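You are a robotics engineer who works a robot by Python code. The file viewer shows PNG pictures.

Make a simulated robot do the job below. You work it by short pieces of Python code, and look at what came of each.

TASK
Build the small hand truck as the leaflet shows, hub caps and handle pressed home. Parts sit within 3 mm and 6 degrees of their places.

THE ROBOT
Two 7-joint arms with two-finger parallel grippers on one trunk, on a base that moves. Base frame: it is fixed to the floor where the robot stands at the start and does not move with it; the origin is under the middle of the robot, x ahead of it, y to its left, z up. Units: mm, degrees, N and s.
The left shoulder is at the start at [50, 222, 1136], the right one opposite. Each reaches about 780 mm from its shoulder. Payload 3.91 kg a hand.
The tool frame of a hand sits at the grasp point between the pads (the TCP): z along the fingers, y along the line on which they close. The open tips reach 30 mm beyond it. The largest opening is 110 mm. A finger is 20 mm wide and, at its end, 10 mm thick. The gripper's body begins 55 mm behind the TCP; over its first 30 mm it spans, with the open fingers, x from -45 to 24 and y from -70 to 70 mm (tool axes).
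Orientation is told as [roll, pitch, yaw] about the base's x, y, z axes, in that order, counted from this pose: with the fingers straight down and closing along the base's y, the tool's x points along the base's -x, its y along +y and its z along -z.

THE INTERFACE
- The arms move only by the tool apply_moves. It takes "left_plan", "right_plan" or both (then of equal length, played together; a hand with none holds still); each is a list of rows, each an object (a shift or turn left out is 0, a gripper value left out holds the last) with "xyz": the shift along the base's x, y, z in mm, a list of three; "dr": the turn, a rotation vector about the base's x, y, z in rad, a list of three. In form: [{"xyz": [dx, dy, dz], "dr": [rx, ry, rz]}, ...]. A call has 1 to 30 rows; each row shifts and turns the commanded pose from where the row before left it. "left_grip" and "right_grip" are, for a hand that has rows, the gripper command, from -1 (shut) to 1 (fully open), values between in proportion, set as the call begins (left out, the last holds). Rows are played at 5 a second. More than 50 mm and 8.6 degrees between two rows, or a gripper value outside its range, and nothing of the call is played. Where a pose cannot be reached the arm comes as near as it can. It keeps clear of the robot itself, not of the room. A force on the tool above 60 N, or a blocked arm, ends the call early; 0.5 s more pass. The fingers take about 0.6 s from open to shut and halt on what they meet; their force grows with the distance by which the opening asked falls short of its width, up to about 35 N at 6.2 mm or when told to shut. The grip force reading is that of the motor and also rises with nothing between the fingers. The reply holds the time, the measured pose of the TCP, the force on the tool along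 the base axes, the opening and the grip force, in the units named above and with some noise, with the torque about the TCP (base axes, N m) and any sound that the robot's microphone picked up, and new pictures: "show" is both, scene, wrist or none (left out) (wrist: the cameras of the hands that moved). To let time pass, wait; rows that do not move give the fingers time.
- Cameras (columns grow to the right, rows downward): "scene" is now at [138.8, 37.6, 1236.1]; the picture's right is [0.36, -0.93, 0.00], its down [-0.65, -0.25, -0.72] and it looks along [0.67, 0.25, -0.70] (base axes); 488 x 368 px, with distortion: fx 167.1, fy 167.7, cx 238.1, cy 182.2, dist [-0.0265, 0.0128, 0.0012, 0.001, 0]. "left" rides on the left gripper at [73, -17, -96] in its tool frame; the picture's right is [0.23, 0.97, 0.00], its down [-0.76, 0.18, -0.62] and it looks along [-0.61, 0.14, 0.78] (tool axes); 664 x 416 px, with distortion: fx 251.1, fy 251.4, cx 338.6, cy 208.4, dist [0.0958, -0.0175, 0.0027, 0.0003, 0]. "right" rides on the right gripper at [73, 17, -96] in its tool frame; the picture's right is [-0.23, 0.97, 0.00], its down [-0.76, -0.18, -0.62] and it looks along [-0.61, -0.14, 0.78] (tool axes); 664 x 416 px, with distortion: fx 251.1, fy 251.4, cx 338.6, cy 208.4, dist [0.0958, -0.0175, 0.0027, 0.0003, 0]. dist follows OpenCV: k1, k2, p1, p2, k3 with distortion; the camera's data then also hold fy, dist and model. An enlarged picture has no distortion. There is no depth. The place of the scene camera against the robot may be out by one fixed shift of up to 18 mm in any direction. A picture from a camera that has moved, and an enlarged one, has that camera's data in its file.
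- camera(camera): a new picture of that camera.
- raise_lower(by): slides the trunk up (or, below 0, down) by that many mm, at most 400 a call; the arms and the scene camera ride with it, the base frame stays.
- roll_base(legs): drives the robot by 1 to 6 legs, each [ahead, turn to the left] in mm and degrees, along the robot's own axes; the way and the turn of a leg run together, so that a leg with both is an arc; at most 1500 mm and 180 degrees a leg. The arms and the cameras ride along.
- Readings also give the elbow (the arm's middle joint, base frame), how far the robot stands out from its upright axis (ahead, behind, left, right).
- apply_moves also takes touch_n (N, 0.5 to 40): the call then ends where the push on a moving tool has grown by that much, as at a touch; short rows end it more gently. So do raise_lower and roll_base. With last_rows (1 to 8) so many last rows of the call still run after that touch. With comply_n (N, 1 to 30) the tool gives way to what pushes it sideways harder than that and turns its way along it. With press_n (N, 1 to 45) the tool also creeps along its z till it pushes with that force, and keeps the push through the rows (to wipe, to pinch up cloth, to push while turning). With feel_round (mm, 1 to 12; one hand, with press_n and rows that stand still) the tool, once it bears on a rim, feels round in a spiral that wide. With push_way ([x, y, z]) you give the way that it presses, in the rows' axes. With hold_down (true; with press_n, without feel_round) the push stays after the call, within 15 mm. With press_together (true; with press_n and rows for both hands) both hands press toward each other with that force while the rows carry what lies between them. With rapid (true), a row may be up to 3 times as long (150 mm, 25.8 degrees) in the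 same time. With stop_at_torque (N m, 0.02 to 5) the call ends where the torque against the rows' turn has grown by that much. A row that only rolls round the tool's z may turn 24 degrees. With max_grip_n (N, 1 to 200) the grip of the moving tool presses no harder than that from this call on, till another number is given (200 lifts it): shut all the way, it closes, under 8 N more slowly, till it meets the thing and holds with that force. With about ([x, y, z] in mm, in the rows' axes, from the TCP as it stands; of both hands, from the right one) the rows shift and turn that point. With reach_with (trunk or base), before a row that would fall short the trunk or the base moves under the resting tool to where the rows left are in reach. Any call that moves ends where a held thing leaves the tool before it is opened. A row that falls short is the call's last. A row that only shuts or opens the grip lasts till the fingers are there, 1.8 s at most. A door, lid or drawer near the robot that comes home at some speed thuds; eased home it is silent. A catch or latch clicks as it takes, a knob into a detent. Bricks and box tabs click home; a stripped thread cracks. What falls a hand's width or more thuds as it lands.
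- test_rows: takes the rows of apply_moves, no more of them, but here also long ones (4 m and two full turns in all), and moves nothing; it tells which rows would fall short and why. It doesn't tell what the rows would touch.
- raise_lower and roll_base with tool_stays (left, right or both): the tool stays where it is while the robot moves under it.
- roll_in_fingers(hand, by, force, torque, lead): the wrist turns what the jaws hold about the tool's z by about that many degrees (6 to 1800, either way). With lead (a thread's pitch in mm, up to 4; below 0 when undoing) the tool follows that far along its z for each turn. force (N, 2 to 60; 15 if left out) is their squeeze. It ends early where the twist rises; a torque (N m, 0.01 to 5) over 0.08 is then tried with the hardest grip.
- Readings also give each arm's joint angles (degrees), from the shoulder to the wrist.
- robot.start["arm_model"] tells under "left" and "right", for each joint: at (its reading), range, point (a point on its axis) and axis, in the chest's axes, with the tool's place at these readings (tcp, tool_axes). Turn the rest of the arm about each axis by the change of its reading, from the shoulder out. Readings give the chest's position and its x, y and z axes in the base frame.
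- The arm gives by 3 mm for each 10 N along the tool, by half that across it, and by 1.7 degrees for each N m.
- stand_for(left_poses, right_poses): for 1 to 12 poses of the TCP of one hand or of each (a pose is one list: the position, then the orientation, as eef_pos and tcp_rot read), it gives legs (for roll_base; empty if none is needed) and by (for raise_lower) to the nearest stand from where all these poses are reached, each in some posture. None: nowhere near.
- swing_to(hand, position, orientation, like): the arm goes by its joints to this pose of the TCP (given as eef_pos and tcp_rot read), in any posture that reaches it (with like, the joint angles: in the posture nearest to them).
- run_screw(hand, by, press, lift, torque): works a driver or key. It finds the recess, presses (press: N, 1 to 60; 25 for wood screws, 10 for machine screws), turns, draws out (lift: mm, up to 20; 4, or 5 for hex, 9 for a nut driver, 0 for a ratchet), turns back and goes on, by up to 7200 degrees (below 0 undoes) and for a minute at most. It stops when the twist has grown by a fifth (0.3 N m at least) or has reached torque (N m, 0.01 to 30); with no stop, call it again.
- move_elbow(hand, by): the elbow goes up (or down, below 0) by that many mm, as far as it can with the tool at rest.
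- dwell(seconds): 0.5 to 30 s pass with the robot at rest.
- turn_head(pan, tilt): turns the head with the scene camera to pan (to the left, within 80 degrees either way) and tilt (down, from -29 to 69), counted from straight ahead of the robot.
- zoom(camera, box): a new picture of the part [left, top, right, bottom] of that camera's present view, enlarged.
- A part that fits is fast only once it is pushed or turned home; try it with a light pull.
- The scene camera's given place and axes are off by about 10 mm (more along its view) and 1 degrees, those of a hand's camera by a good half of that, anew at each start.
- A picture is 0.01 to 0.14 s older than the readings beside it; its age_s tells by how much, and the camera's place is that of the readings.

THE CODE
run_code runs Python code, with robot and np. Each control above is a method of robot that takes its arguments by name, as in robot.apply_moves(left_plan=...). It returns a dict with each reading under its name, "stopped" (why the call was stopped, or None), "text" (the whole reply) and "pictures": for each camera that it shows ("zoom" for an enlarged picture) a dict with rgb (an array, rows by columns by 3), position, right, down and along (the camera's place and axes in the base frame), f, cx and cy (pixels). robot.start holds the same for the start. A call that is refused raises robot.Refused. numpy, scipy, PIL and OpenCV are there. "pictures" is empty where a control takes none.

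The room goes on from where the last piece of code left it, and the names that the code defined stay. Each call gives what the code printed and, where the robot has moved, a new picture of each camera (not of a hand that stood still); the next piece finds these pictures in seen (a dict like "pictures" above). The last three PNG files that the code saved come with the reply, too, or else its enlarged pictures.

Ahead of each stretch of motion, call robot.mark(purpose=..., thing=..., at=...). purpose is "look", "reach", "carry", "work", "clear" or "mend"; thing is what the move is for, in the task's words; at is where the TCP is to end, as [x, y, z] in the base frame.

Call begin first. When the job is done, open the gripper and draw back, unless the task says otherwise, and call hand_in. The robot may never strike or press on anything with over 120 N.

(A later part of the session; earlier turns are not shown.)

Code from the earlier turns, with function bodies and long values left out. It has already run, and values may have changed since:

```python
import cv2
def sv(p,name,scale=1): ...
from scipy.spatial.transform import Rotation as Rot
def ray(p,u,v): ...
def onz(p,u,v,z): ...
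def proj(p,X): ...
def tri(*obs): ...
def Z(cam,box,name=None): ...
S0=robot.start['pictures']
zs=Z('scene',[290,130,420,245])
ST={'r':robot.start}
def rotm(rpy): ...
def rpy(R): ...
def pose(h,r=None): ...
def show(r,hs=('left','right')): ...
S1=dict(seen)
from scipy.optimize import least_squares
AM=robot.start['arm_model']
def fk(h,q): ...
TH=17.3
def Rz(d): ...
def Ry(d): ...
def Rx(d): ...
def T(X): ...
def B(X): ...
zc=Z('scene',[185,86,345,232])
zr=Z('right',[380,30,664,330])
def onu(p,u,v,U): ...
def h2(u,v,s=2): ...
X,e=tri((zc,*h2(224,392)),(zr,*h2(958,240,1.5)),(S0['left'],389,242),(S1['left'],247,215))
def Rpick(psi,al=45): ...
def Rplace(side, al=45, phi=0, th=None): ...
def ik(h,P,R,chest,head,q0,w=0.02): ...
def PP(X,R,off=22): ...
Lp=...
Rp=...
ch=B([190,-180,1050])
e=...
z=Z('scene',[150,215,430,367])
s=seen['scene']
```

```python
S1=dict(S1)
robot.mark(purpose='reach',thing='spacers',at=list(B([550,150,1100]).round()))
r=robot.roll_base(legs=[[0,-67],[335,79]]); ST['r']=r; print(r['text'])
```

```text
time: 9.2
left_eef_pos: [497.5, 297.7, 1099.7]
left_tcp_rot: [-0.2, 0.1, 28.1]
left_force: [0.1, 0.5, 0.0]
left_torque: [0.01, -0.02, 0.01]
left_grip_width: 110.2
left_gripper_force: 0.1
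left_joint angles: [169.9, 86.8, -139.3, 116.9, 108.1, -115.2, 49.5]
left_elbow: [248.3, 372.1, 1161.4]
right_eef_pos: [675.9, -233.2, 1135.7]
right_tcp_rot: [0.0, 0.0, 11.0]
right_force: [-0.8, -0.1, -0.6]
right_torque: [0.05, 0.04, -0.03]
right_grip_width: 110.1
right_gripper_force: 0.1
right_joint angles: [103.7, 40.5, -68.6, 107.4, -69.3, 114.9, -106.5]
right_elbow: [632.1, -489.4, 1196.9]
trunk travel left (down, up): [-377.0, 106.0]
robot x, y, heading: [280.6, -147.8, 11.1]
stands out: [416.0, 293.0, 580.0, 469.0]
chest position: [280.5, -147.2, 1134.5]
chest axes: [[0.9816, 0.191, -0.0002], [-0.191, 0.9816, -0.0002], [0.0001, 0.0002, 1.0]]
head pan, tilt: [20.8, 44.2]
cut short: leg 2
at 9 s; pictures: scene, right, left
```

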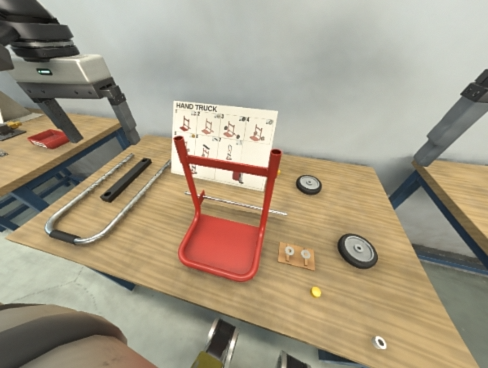

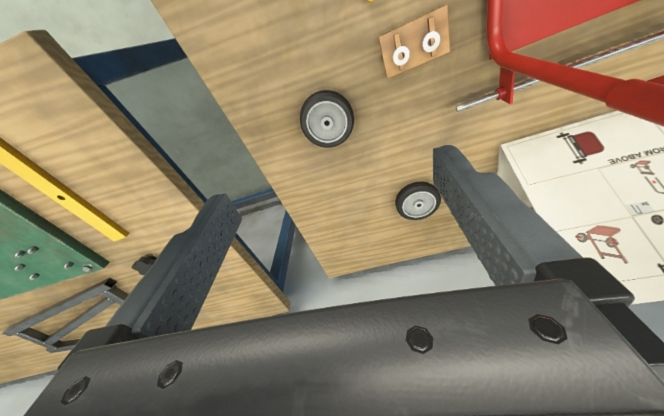

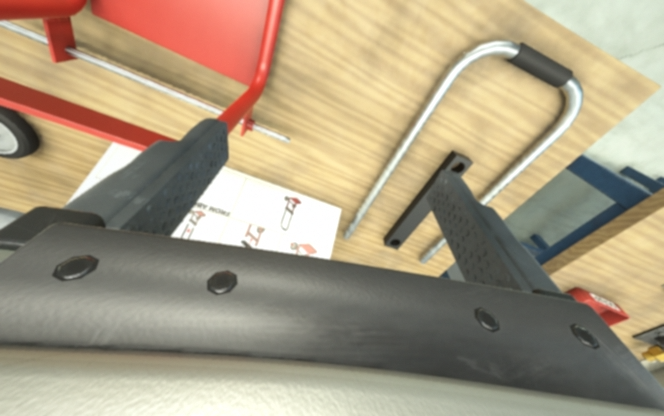

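```python
print(r['stopped'])
S2=dict(seen)
z=Z('scene',[165,95,285,195]); sv(z,'a.png',2)
z=Z('scene',[255,135,355,215]); sv(z,'b.png',2)
z=Z('right',[380,100,600,290]); sv(z,'c.png',1.5)
```

```text
None
at 9 s; pictures: a.png, b.png, c.png
```

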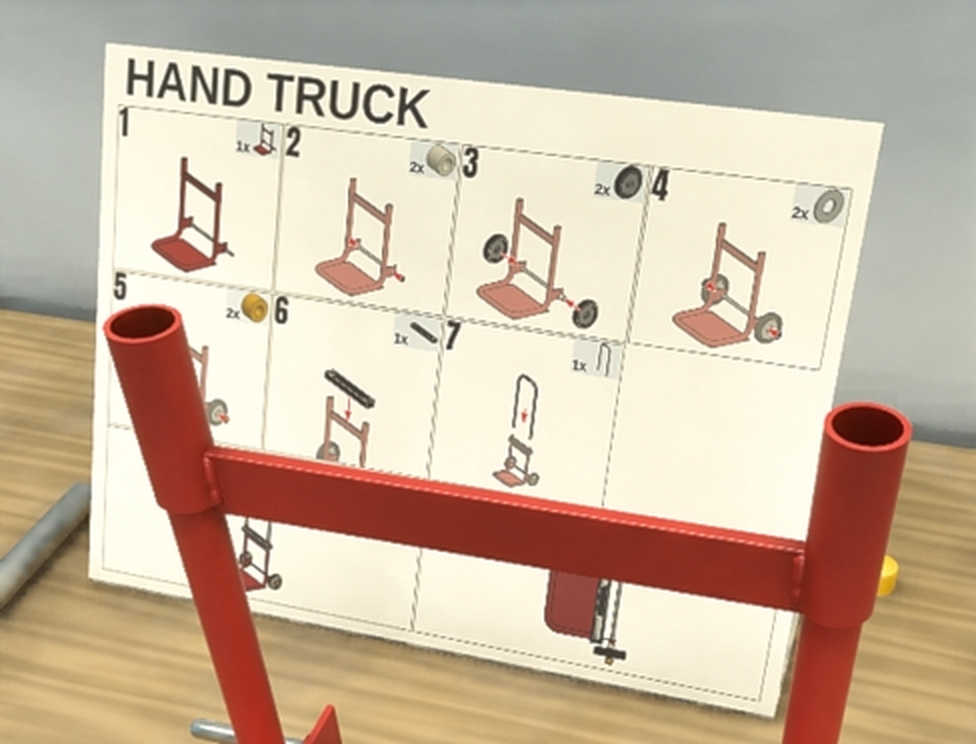

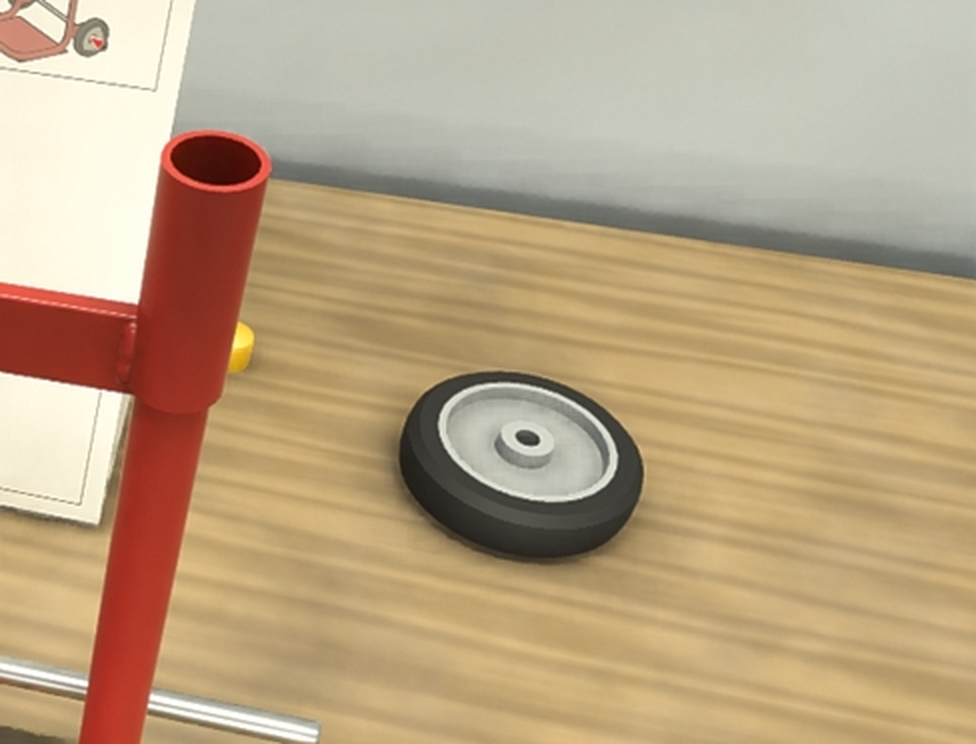

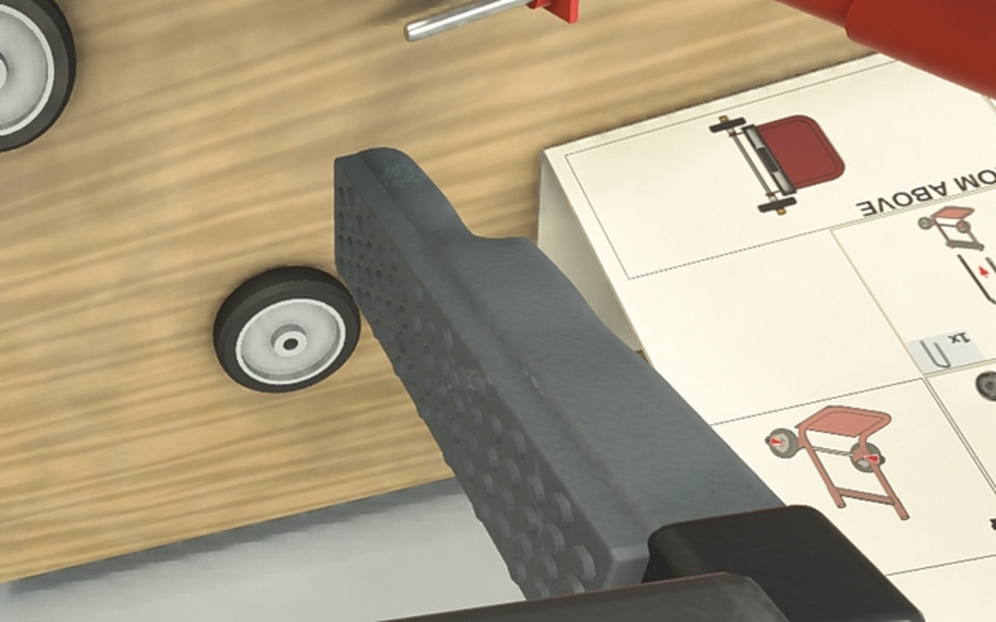

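```python
z=Z('left',[300,20,664,290]); sv(z,'a.png',1.5)
z=Z('scene',[0,115,190,260]); sv(z,'b.png',2)
z=Z('scene',[240,200,487,367]); sv(z,'c.png',2)
```

```text
at 9 s; pictures: a.png, b.png, c.png
```

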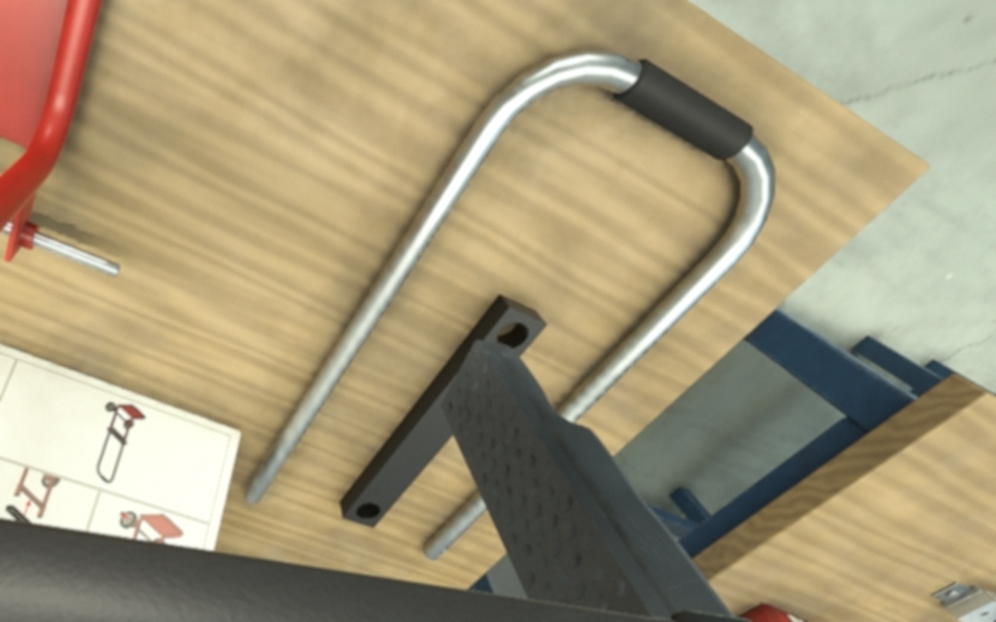

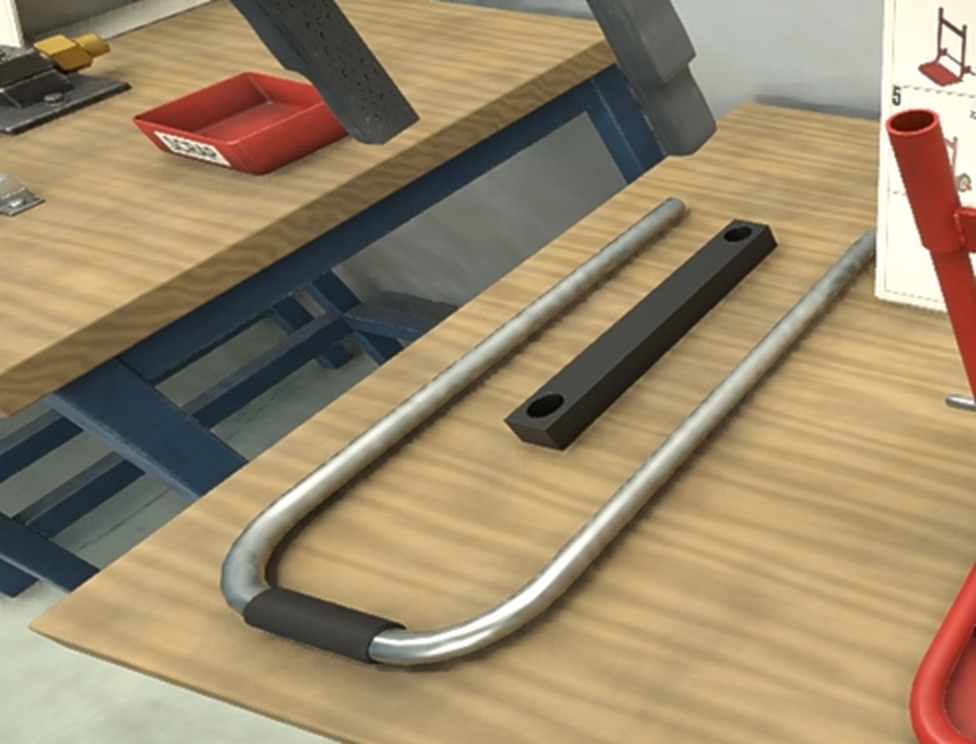

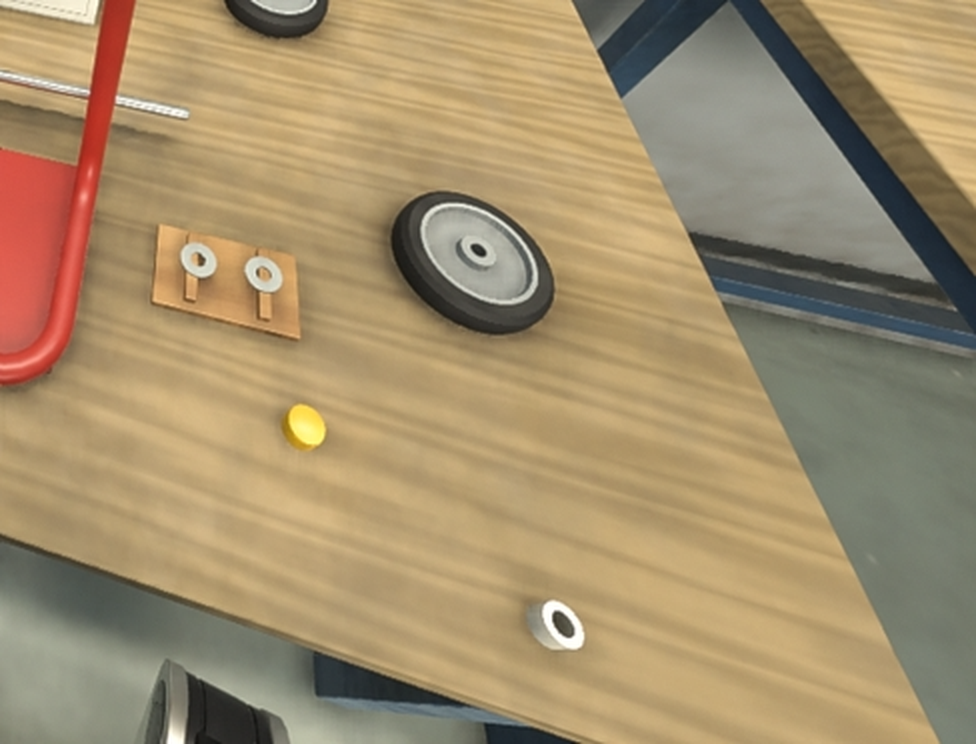

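```python
s=S2['scene']; print(T(s['position']))
for n,uv,z in [('w1',(359,248),778),('w2',(310,182),778),('cap1',(316,291),765),('sp',(381,343),765),('wa1',(289,250),765),('wa2',(306,253),765),('axR',(287,214),800),('axL',(185,193),800),('sockR',(276,152),1055),('sockL',(179,138),1055),('cap2',(279,171),765),('leafR',(264,191),750)]:
    print(n,T(onz(s,*uv,z)).round())
s=S1['scene']; print(T(s['position']))
for n,uv,z in [('w1',(366,183),778),('w2',(317,148),778),('cap1',(347,211),765),('sp',(394,229),765),('wa1',(320,192),765),('wa2',(332,193),765),('axR',(297,166),800),('axL',(213,163),800),('sockR',(296,109),1055),('sockL',(224,107),1055),('cap2',(289,145),765),('leafR',(282,159),750)]:
    print(n,T(onz(s,*uv,z)).round())
```

```text
[ 365.823 -202.864 1235.2  ]
w1 [ 650. -481.  778.]
w2 [ 893. -359.  778.]
cap1 [ 515. -360.  765.]
sp [ 454. -481.  765.]
wa1 [ 602. -292.  765.]
wa2 [ 605. -339.  765.]
axR [ 700. -275.  800.]
axL [700.  76. 800.]
sockR [ 643. -206. 1055.]
sockL [ 644.   -0. 1055.]
cap2 [ 945. -236.  765.]
leafR [ 826. -189.  750.]
[ 143.672   -5.472 1235.2  ]
w1 [ 640. -480.  778.]
w2 [ 881. -356.  778.]
cap1 [ 508. -360.  765.]
sp [ 446. -481.  765.]
wa1 [ 592. -292.  765.]
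wa2 [ 590. -336.  765.]
axR [ 702. -217.  800.]
axL [700. 135. 800.]
sockR [ 636. -140. 1055.]
sockL [ 638.   66. 1055.]
cap2 [ 921. -226.  765.]
leafR [ 816. -178.  750.]
at 9 s; pictures: none, as the robot has not moved
```

```python
z=Z('scene',[155,170,310,290]); sv(z,'a.png',2)
z=Z('right',[420,0,664,150]); sv(z,'b.png',1.5)
z=Z('left',[0,0,340,212]); sv(z,'c.png',1.5)
```

```text
at 9 s; pictures: a.png, b.png, c.png
```

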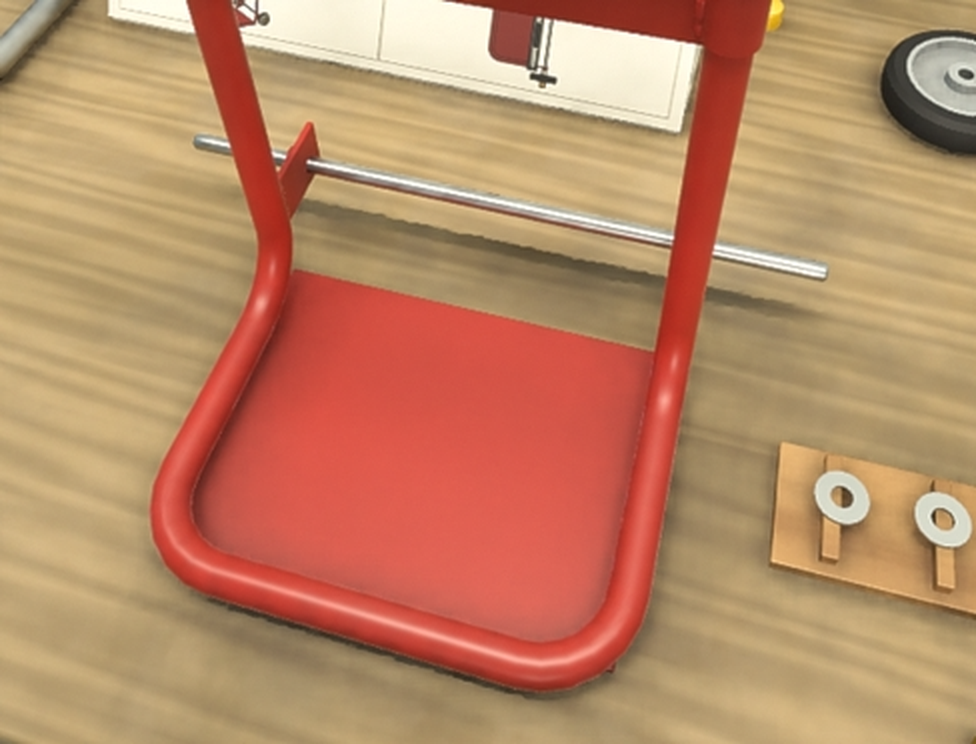

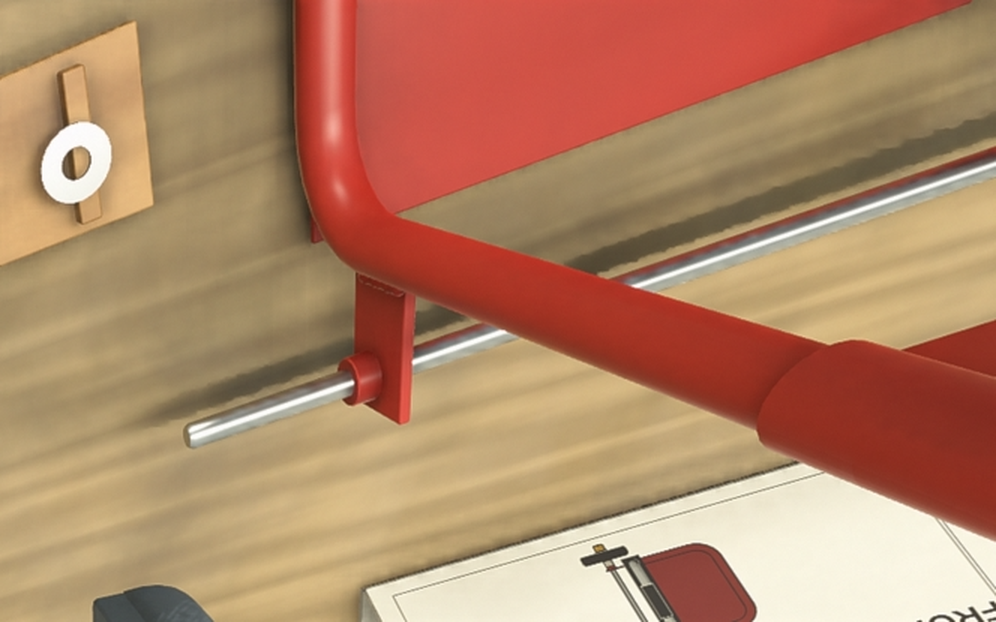

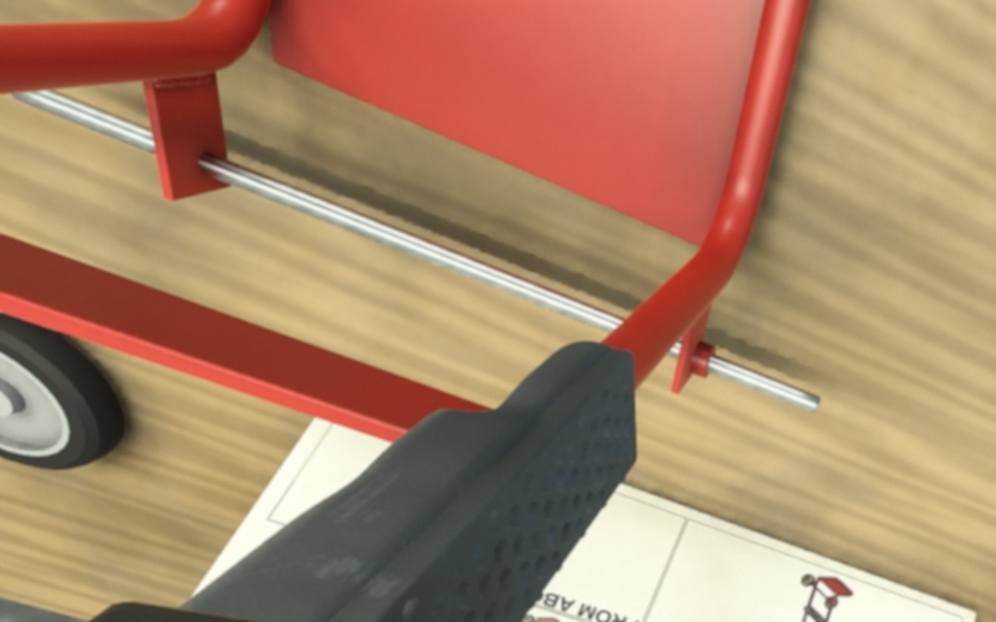

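```python
from scipy.ndimage import map_coordinates,gaussian_filter
SZ={'scene':(488,368),'left':(664,416),'right':(664,416)}
def CAM(cam): 
    p=robot.camera(camera=cam)['pictures'][cam]; p['cam']=cam; return p
def grab(cam,X,zoom=6,p0=None):
    p0=p0 or CAM(cam); u,v=proj(p0,X); W,H=SZ[cam]; w,h=W/zoom,H/zoom
    l=np.clip(u-w/2,0,W-w); t=np.clip(v-h/2,0,H-h)
    p=Z(cam,[l,t,l+w,t+h]); p['cam']=cam; return p
def basis(N):
    N=np.array(N,float)/np.linalg.norm(N); a=np.cross(N,[0,0,1.]) if abs(N[2])<.9 else np.cross([0,1.,0],N)
    a/=np.linalg.norm(a); return a,np.cross(N,a),N
def onpl(p,uv,C,N):
    out=[]
    for u,v in np.atleast_2d(uv):
        o,d=ray(p,u,v); out.append(o+d*((C-o)@N)/(d@N))
    return np.array(out)
def chan(p,ch):
    im=p['rgb'].astype(float)
    return gaussian_filter(im@np.array({'g':[.33,.34,.33],'b':[0,0,1],'y':[.5,.5,-1],'r':[1,-.5,-.5],'R':[1,0,0],'w':[-.5,-.5,1.5]}[ch] if isinstance(ch,str) else ch),1.0)
def fitc(p,C,r,N=(0,0,1),sign=-1,ch='g',wide=0,tol=1.0,arc=None,fixr=False):
    # sign -1: inside brighter than outside in that channel
    a,b,N=basis(N); C=np.array(C,float); im=chan(p,ch)
    th=np.radians(np.arange(0,360,4) if arc is None else np.array(arc)); D=np.outer(np.cos(th),a)+np.outer(np.sin(th),b)
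    def samp(X): 
        uv=proj(p,X.reshape(-1,3)); return map_coordinates(im,[uv[:,1],uv[:,0]],order=1,mode='nearest').reshape(X.shape[:-1])
    if wide:
        best=(-1e9,)
        g=np.arange(-wide,wide+.01,tol*.6); 
        Cs=(C+g[:,None,None]*a+g[None,:,None]*b).reshape(-1,3)
        sc=np.clip(sign*(samp(Cs[:,None]+D[None,::3]*(r+tol*.7))-samp(Cs[:,None]+D[None,::3]*(r-tol*.7))),-60,60).mean(1)
        C=Cs[sc.argmax()]
    for it in range(3):
        t=np.linspace(-tol,tol,41); V=samp(C+D[:,None,:]*(r+t)[None,:,None]); G=sign*np.gradient(V,axis=1)
        G=gaussian_filter(G,(0,1.5)); k=G.argmax(1); st=G.max(1); ok=(st>.3*np.percentile(st,75))&(k>0)&(k<40)
        E=C+D*(r+t[k])[:,None]; xy=np.stack([(E-C)@a,(E-C)@b],1)[ok]
        s=least_squares(lambda x:np.linalg.norm(xy-x[:2],axis=1)-(r if fixr else x[2]),[0,0,r],loss='cauchy',f_scale=.1)
        C=C+a*s.x[0]+b*s.x[1]; r=r if fixr else s.x[2]
    th=np.radians(np.arange(0,360,10)); p.setdefault('ov',[]).append(np.vstack([proj(p,C+r*(np.outer(np.cos(th),a)+np.outer(np.sin(th),b))),proj(p,C)]))
    return C,r,proj(p,C),(round(float(np.median(abs(s.fun))),3),int(ok.sum()))
def draw(p,scale=1):
    im=cv2.resize(p['rgb'],None,fx=scale,fy=scale,interpolation=cv2.INTER_CUBIC)
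    for P in p.get('ov',[]):
        for u,v in np.atleast_2d(P):
            if abs(u)<5000 and abs(v)<5000: cv2.circle(im,(int(round(((u+.5)*scale-.5)*8)),int(round(((v+.5)*scale-.5)*8))),8,(0,255,0),-1,cv2.LINE_AA,3)
    return im
def sheet(ps,name,cols=2,scale=1):
    ims=[draw(p,scale) for p in ps]; H=max(i.shape[0] for i in ims); W=max(i.shape[1] for i in ims)
    out=np.zeros((H*((len(ims)+cols-1)//cols),W*cols,3),np.uint8)
    for k,i in enumerate(ims): out[k//cols*H:k//cols*H+i.shape[0],k%cols*W:k%cols*W+i.shape[1]]=i
    sv(out,name)
OBS=[]
FEAT={'w1':(4.4,1,'g'),'w2':(4.4,1,'g'),'sp':(4.5,1,'g'),'wa1':(12,-1,'w'),'wa2':(12,-1,'w')}
PT={'w1':B([650,-481,778]),'w2':B([893,-359,778]),'sp':B([454,-481,765]),'wa1':B([602,-292,765]),'wa2':B([605,-339,765])}
ps=[]
def obsf(p,n,wide=14,C=None):
    r,sg,ch=FEAT[n]; C,r,uv,q=fitc(p,PT[n] if C is None else C,r,sign=sg,ch=ch,wide=wide); print(p['cam'],n,T(C),round(r,2),uv,q); return (p,n,*uv)
O1=[]
for cam,ns in (('scene',['w1','w2','sp','wa1','wa2']),('right',['w1','w2','wa1','wa2'])):
    for n in ns:
        p=grab(cam,PT[n]); O1.append(obsf(p,n)); ps.append(p)
zs['cam']='scene'; zr['cam']='right'; zc['cam']='scene'
for n,uv in dict(sp=(369,320),w1=(279,171),w2=(121,59),wa1=(131,201),wa2=(169,202)).items(): O1.append(obsf(zs,n,2,onz(zs,*uv,PT[n][2])))
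for n,uv in dict(sp=(202,321),w1=(304,445),w2=(476,517),wa1=(431,341),wa2=(392,360)).items(): O1.append(obsf(zr,n,2,onz(zr,*h2(*uv,1.5),PT[n][2])))
sheet(ps[:5]+[zs],'a.png',3); sheet(ps[5:]+[zr],'b.png',3)
```

```text
scene w1 [ 650.4   -480.731  778.   ] 5.02 [243.691 185.591] (0.054, 90)
scene w2 [ 892.897 -357.613  778.   ] 4.96 [239.765 186.333] (0.111, 90)
scene sp [ 454.792 -480.577  765.   ] 5.06 [240.574 215.958] (0.048, 90)
scene wa1 [ 600.894 -293.331  765.   ] 12.36 [245.401 188.374] (0.051, 90)
scene wa2 [ 601.771 -338.133  765.   ] 12.38 [241.259 191.854] (0.049, 90)
right w1 [ 652.521 -472.658  778.   ] 5.16 [360.049 201.801] (0.047, 90)
right w2 [ 895.945 -343.2    778.   ] 5.11 [380.468 202.404] (0.05, 90)
right wa1 [ 597.508 -282.816  765.   ] 12.47 [368.907 169.035] (0.044, 90)
right wa2 [ 599.359 -327.899  765.   ] 12.5 [370.487 163.138] (0.045, 90)
scene sp [ 447.731 -481.922  765.   ] 4.73 [370.47  319.524] (0.218, 82)
scene w1 [ 642.758 -481.178  778.   ] 4.43 [279.043 170.957] (0.298, 73)
scene w2 [ 885.592 -357.419  778.   ] 4.25 [120.349  58.672] (0.21, 67)
scene wa1 [ 594.392 -294.424  765.   ] 12.36 [131.061 200.44 ] (0.166, 76)
scene wa2 [ 595.501 -339.409  765.   ] 12.44 [169.438 201.461] (0.26, 71)
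right sp [ 451.319 -477.113  765.   ] 4.31 [134.298 214.342] (0.316, 57)
right w1 [ 649.866 -473.411  778.   ] 4.1 [201.985 296.556] (0.159, 52)
right w2 [ 892.654 -342.651  778.   ] 4.12 [316.827 344.89 ] (0.213, 49)
right wa1 [ 595.01  -283.154  765.   ] 12.46 [286.921 227.92 ] (0.212, 73)
right wa2 [ 597.142 -328.644  765.   ] 12.53 [261.497 240.283] (0.176, 72)
at 9 s; pictures: a.png, b.png
```

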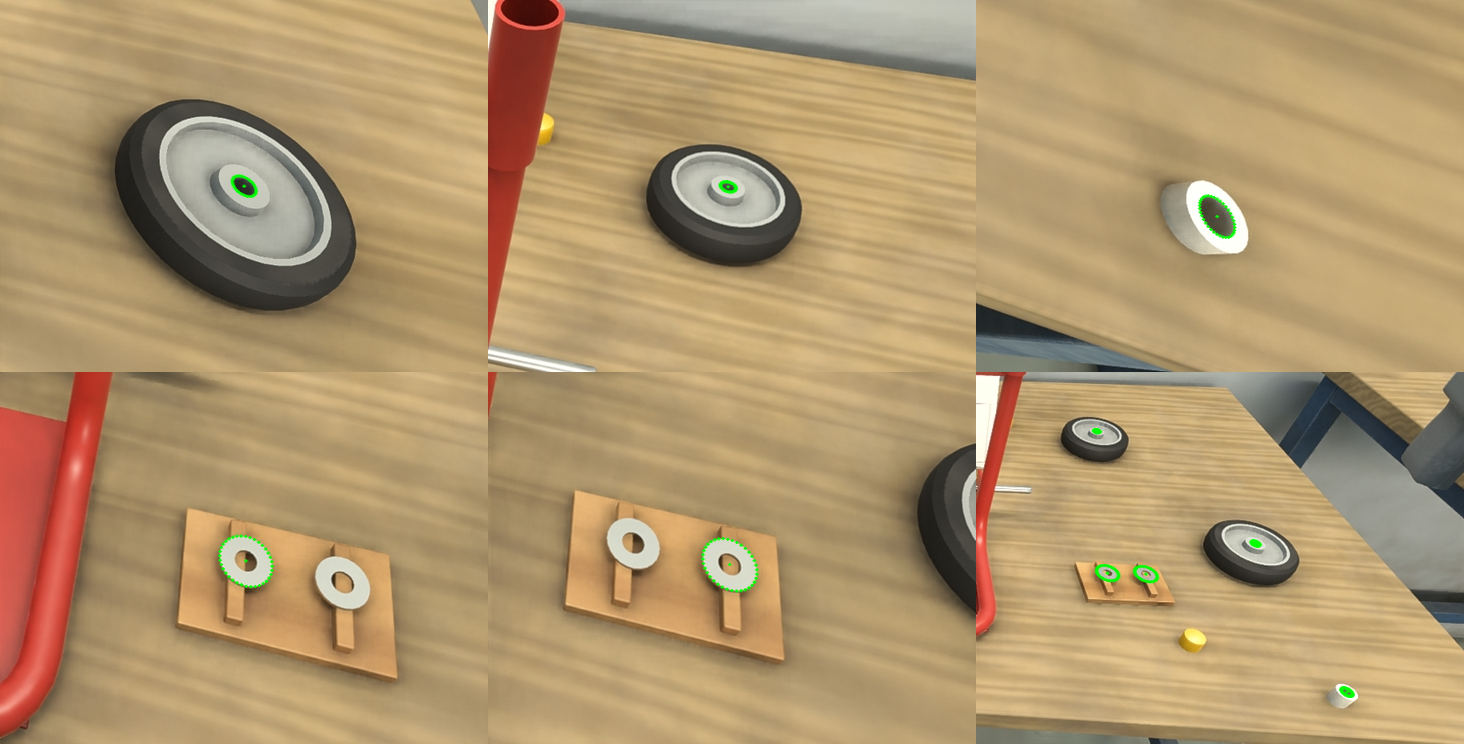

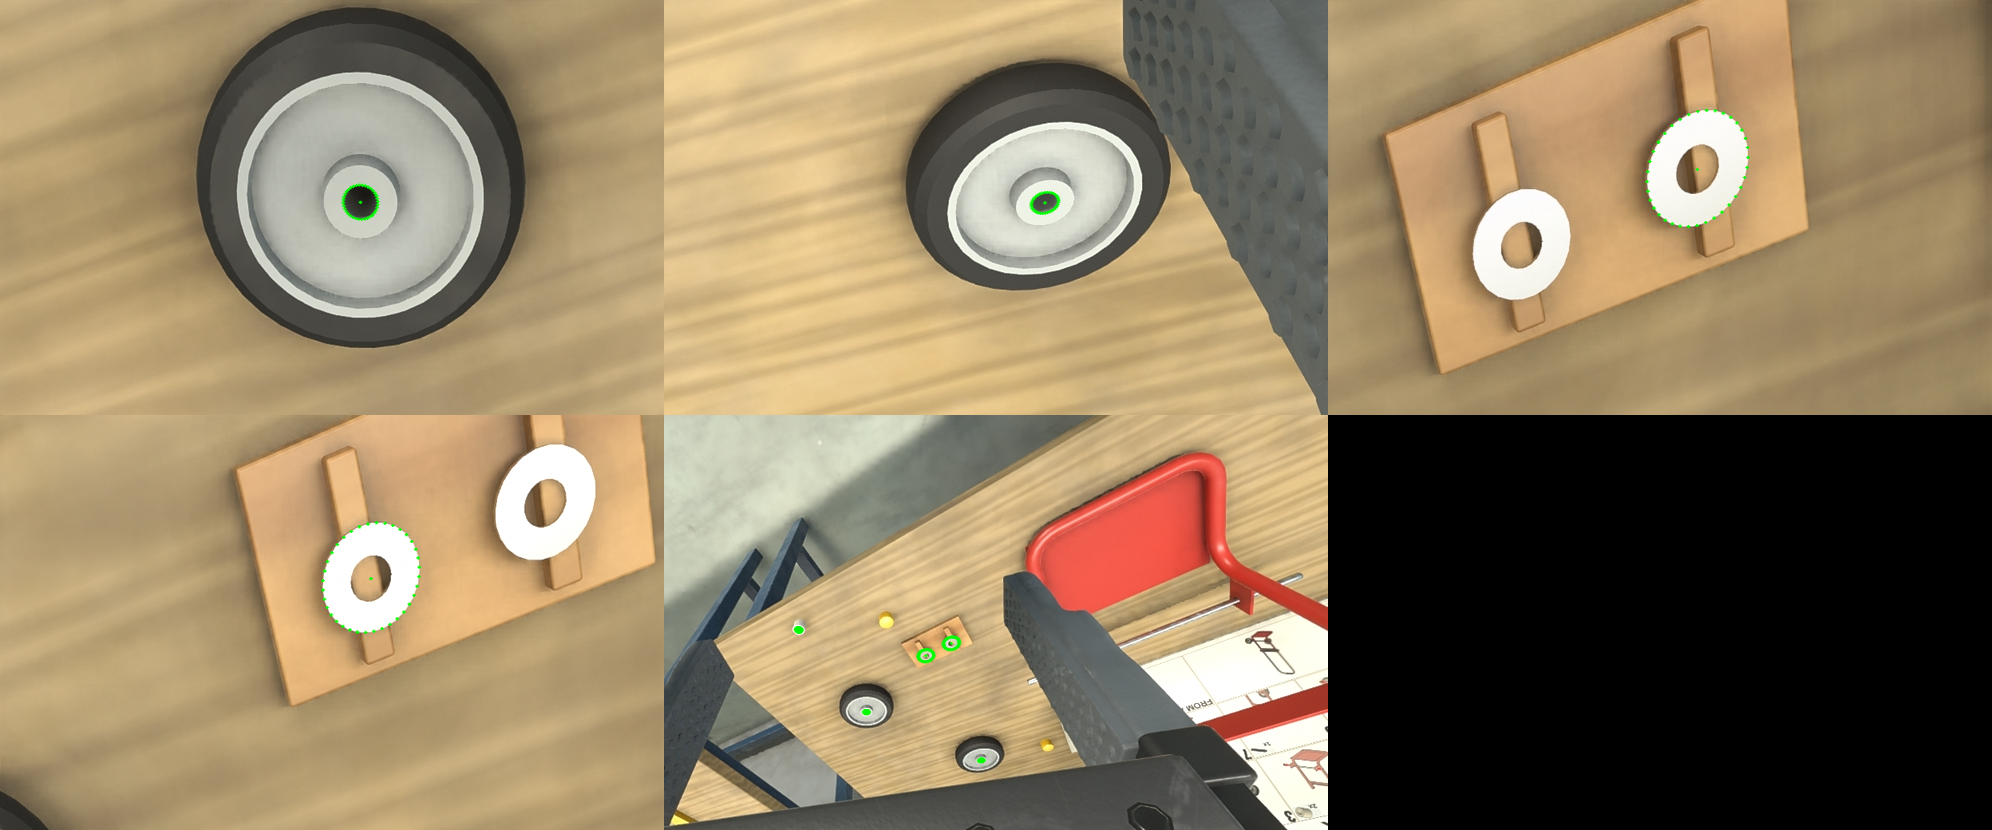

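```python
OBS+=O1
from scipy.spatial.transform import Slerp
def now():
    r=robot.camera(camera='scene')
    if 'left_eef_pos' in r: ST['r']=r
    return ST['r']
def dense(P0,R0_,wps,blend=0.35):
    Ps=[np.array(P0,float)]+[np.array(w[0],float) for w in wps]; Rs=[R0_]
    for w in wps: Rs.append(Rs[-1] if w[1] is None else w[1])
    return Ps,Rs
def path(P0,R0_,wps,v=42,w=7.8,n=None,smooth=0.8):
    Ps,Rs=dense(P0,R0_,wps)
    c=[0]
    for i in range(1,len(Ps)):
        vv=wps[i-1][2] if len(wps[i-1])>2 else v
        c.append(c[-1]+max(np.linalg.norm(Ps[i]-Ps[i-1])/vv,np.degrees(Rot.from_matrix(Rs[i]@Rs[i-1].T).magnitude())/w,1e-3))
    c=np.array(c); L=c[-1]
    n0=int(np.ceil(L+(1.0 if L>1.5 else 0))); n=max(n or 0,n0,1)
    wt=np.ones(n)
    if L>1.5 or n>2: wt[0]=wt[-1]=.5
    t=np.r_[0,np.cumsum(wt)]/wt.sum()*L
    sl=Slerp(c,Rot.from_matrix(Rs)); Pa=np.array(Ps)
    P=[];R=[]
    for ti in t:
        hw=min(smooth,ti,L-ti); ts=np.clip(ti+np.linspace(-1,1,9)*max(hw,0),0,L)
        P.append([np.interp(ts,c,Pa[:,k]).mean() for k in range(3)]); R.append(sl(ts).mean().as_matrix())
    return np.array(P),R
def torows(P,R): return [{'xyz':[float(x) for x in P[i+1]-P[i]],'dr':[float(x) for x in Rot.from_matrix(R[i+1]@R[i].T).as_rotvec()]} for i in range(len(P)-1)]
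def plan(left=None,right=None,n=None,**k):
    W={h:w for h,w in (('left',left),('right',right)) if w}
    n=max([len(path(*pose(h),w,**k)[0])-1 for h,w in W.items()]+[n or 0])
    return {h+'_plan':torows(*path(*pose(h),w,n=n,**k)) for h,w in W.items()}
def test(pl):
    print('rows',{k:len(v) for k,v in pl.items()})
    def merge(rows):
        if len(rows)<=30: return rows
        out=[]
        for i in range(0,len(rows),2):
            g=rows[i:i+2]; R=Rot.identity()
            for x in g: R=Rot.from_rotvec(x['dr'])*R
            out.append({'xyz':list(map(float,np.sum([x['xyz'] for x in g],0))),'dr':list(map(float,R.as_rotvec()))})
        return merge(out)
    print(robot.test_rows(**{k:merge(v) for k,v in pl.items()})['text'])
KEYS=('time','left_','right_','trunk','robot x','stands','chest','head','left joints','right joints')
def extra(r): 
    for l in r['text'].split('\n'):
        if not l.startswith(KEYS): print('  >>',l)
def go(pl,**k):
    n=len(next(iter(pl.values())))
    for i in range(0,n,30):
        r=robot.apply_moves(**{a:b[i:i+30] for a,b in pl.items()},**k); ST['r']=r; extra(r)
        if r['stopped']: break
    show(r,[a[:-5] for a in pl]); return r
pl=plan(right=[(B([890,-345,1020]),Rpick(35,58))]); test(pl)
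print(robot.camera(camera='scene').keys())
```

```text
rows {'right_plan': 20}
every row is in reach
dict_keys(['stopped', 'text', 'taken', 'pictures'])
at 9 s; pictures: scene
```

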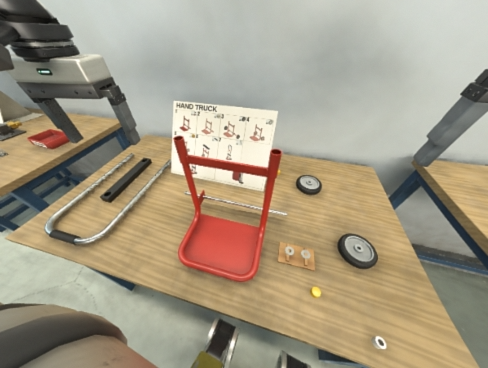

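```python
robot.mark(purpose='look',thing='second spacer',at=list(B([890,-345,1020]).round()))
r=go(pl); print(r['text'])
```

```text
t 13.6 stopped: None
  right [951.4, -66.0, 1018.8] [0.2, 58.3, -127.1] F [0.3, -0.4, 0.6] T [0.02, 0.01, -0.01] w 110.1 gf 0.1 q [85.1, 25.6, -84.4, 68.0, -96.3, 33.3, 1.0]
time: 13.6
left_eef_pos: [497.5, 297.5, 1099.9]
left_tcp_rot: [-0.2, 0.0, 28.1]
left_force: [0.4, -0.7, -0.5]
left_torque: [-0.03, -0.01, 0.01]
left_grip_width: 110.2
left_gripper_force: 0.1
left_joint angles: [169.9, 86.8, -139.3, 116.9, 108.1, -115.2, 49.5]
left_elbow: [248.3, 372.1, 1161.4]
right_eef_pos: [951.4, -66.0, 1018.8]
right_tcp_rot: [0.2, 58.3, -127.1]
right_force: [0.3, -0.4, 0.6]
right_torque: [0.02, 0.01, -0.01]
right_grip_width: 110.1
right_gripper_force: 0.1
right_joint angles: [85.1, 25.6, -84.4, 68.0, -96.3, 33.3, 1.0]
right_elbow: [663.2, -411.8, 1113.2]
right joints allow a turn about the tool's z of: [170.0, -170.0]
trunk travel left (down, up): [-377.0, 106.0]
robot x, y, heading: [280.8, -147.8, 11.1]
stands out: [740.0, 293.0, 580.0, 399.0]
chest position: [280.7, -147.3, 1134.5]
chest axes: [[0.9816, 0.1912, 0.0], [-0.1912, 0.9816, 0.0], [0.0, 0.0, 1.0]]
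head pan, tilt: [20.8, 44.2]
at 14 s; pictures: scene, right
```

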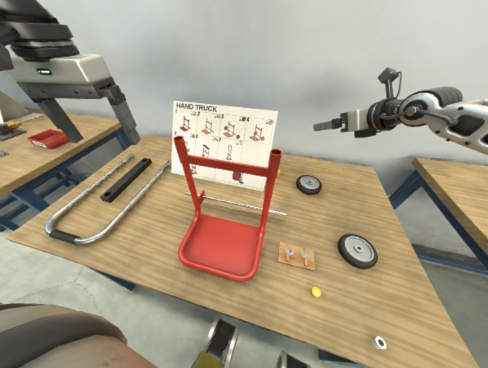

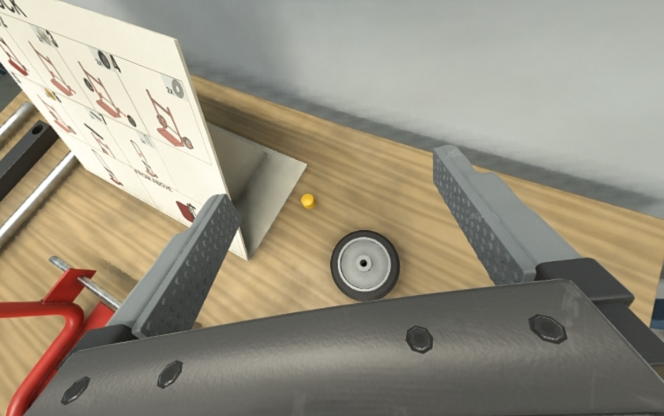

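```python
S3=dict(seen)
z=Z('right',[170,60,370,260]); sv(z,'a.png',1.5)
z=Z('right',[205,115,325,190]); sv(z,'b.png',1.5)
z=Z('right',[0,200,200,400]); sv(z,'c.png',1.5)
```

```text
at 14 s; pictures: a.png, b.png, c.png
```

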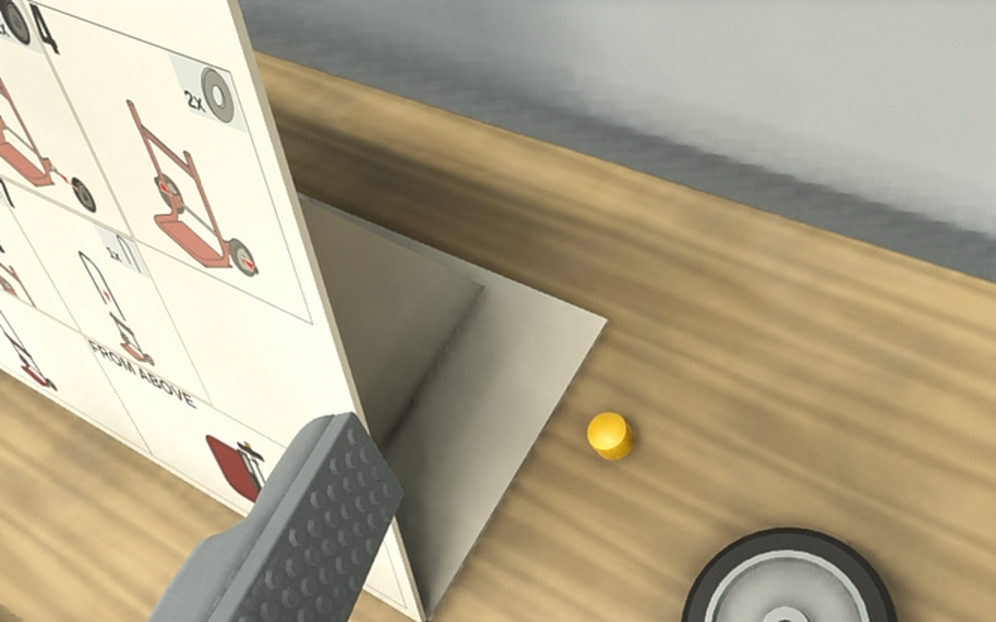

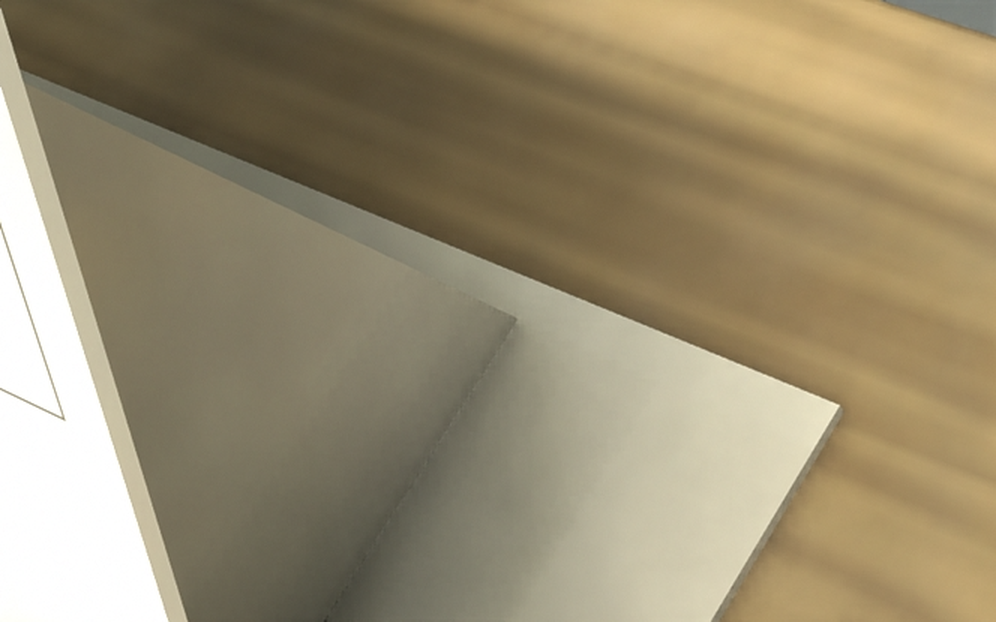

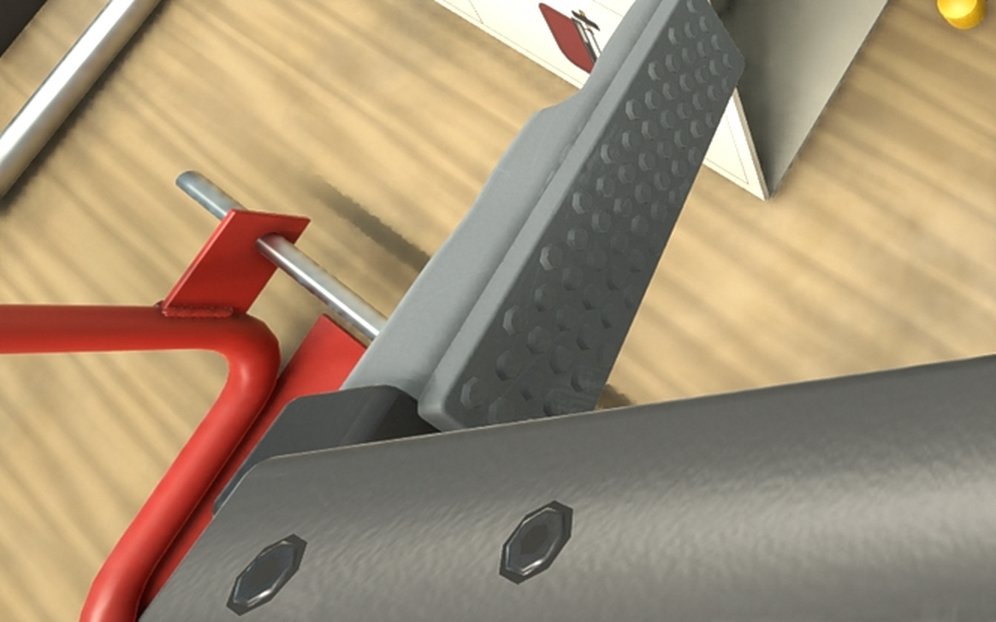

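```python
FEAT['cap2']=(10,-1,'g'); FEAT['cap1']=(10,-1,'g')
p=grab('right',PT['w2']); o1=obsf(p,'w2'); 
p0=CAM('right'); PT['cap2']=onz(p0,306.5,199.5,765); p2=grab('right',PT['cap2']); o2=obsf(p2,'cap2',3)
p3=grab('right',onz(p0,249,260,750)); p4=grab('right',onz(p0,53,260,800))
print(T(onz(p0,307,164,750)),T(onz(p0,249,260,750)),T(onz(p0,193,77,750)),T(onz(p0,208,123,750)),T(onz(p0,663,218,750)))
sheet([p,p2,p3,p4],'a.png'); R3={'leafR':p3,'axL':p4}
pl=plan(left=[(B([680,320,1060]),Rpick(-15,58))]); test(pl)
for R in (Rpick(-15,58),):
    print(ik('left',B([680,320,1060]),R,np.array(r['chest position']),11.1,[90,60,-100,90,30,-50,-100]))
```

```text
right w2 [ 882.481 -345.768  778.   ] 22.1 [260.216 223.896] (0.25, 36)
right cap2 [ 935.815 -205.416  765.   ] 10.33 [332.712 206.649] (0.046, 89)
[ 997.366 -163.338  750.   ] [ 808.218 -162.566  750.   ] [1081.797  187.76   750.   ] [997.075  78.753 750.   ] [1101.098 -619.973  750.   ]
rows {'left_plan': 22}
every row is in reach
(array([  48.784,  117.777,  -63.691,  109.608,   89.95 ,  -13.293, -172.   ]), np.float64(60.87254766230964), array([[ 299.385,   17.174, 1134.5  ],
       [ 286.986,   80.369, 1134.5  ],
       [ 241.018,  151.859, 1162.004],
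       [ 149.723,  330.282, 1222.149],
       [ 230.006,  374.921, 1200.715],
       [ 409.864,  429.547, 1145.71 ],
       [ 454.805,  446.315, 1118.801]]))
at 14 s; pictures: scene, a.png
```

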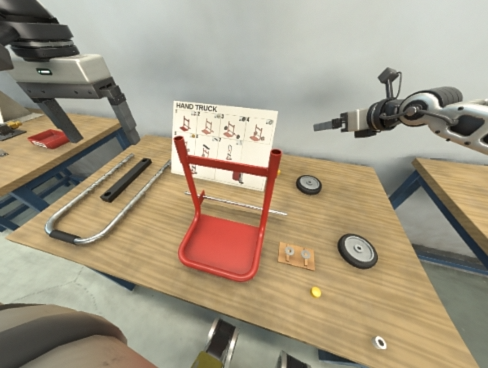

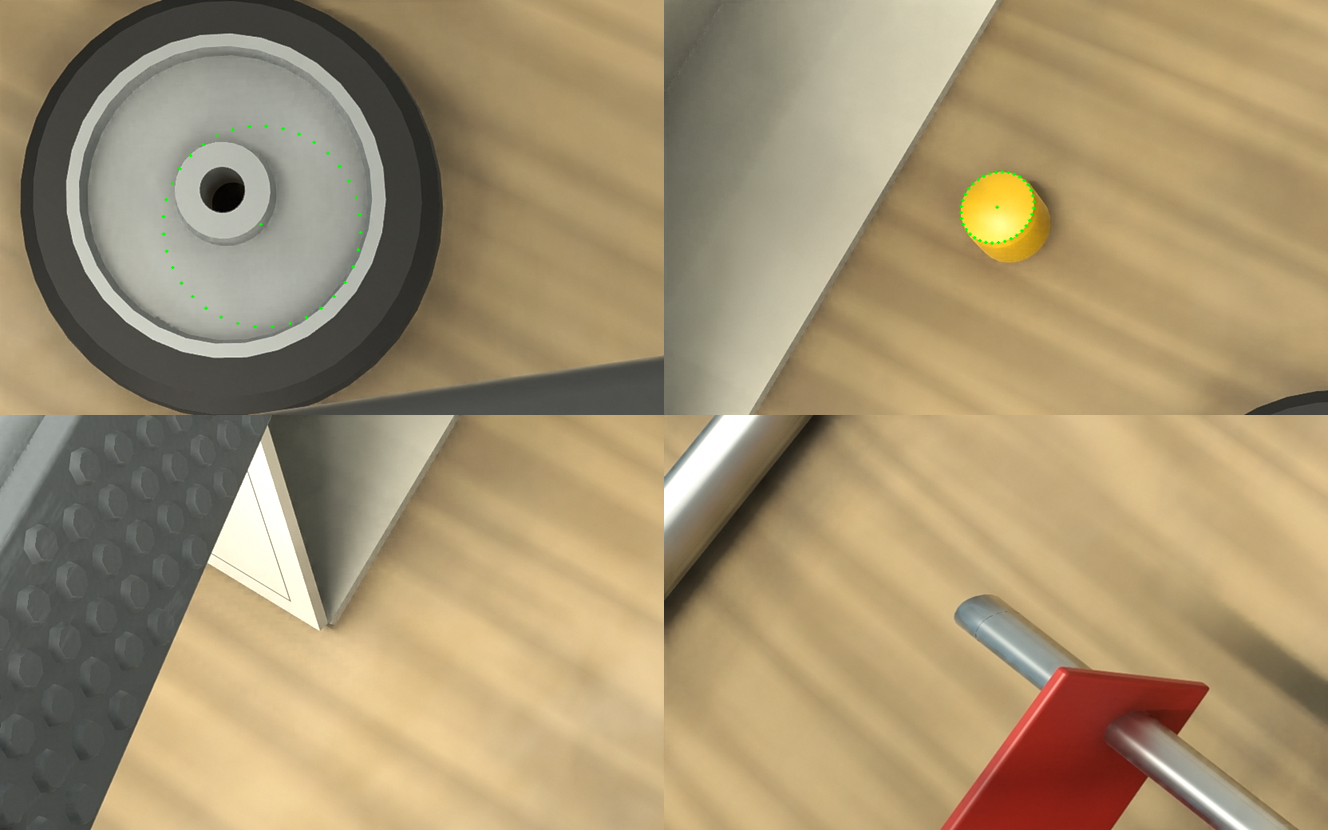

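```python
p['ov']=[]; o1=obsf(p,'w2',2,onz(p,222,190,778)); OBS+=[o1,o2]
def chest(): r=ST['r']; return np.array(r['chest position']),r['robot x, y, heading'][2]
def sim(h,wps,q=None,start=None,every=4,ch=None):
    P,R=path(*(start or pose(h)),wps); q=np.array(ST['r'][h+'_joint angles'] if q is None else q)
    for i in range(1,len(P)):
        q,e,pts=ik(h,P[i],R[i],*(ch or chest()),q)
        if i%every==0 or i==len(P)-1 or e>2: print(i,q.round(),'e%.0f'%e,'elbow',T(pts[3]).round(),'wrist',T(pts[5]).round(),'tcp',T(P[i]).round())
    return q
w=[(B([800,340,1030]),Rpick(38,55))]; sim('left',w); pl=plan(left=w); test(pl)
```

```text
right w2 [ 885.442 -334.646  778.   ] 5.11 [221.798 189.227] (0.012, 90)
4 [ 161.   77. -143.  109.  100. -111.   19.] e0 elbow [ 369.  272. 1205.] wrist [ 612.  132. 1274.] tcp [ 603.  170. 1088.]
8 [ 155.   70. -146.  104.   87. -104.  -12.] e0 elbow [ 391.  259. 1229.] wrist [ 647.  128. 1247.] tcp [ 648.  209. 1075.]
12 [ 149.   69. -147.  102.   71.  -95.  -40.] e0 elbow [ 401.  256. 1224.] wrist [ 664.  137. 1213.] tcp [ 693.  248. 1062.]
16 [ 144.   73. -147.   98.   56.  -81.  -68.] e0 elbow [ 399.  264. 1204.] wrist [ 669.  166. 1178.] tcp [ 738.  287. 1048.]
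20 [ 140.   77. -147.   91.   48.  -60.  -97.] e0 elbow [ 392.  270. 1184.] wrist [ 674.  219. 1148.] tcp [ 783.  325. 1035.]
22 [ 138.   77. -147.   86.   49.  -50. -110.] e0 elbow [ 393.  270. 1180.] wrist [ 677.  244. 1139.] tcp [ 800.  340. 1030.]
rows {'left_plan': 22}
every row is in reach
at 14 s; pictures: scene
```

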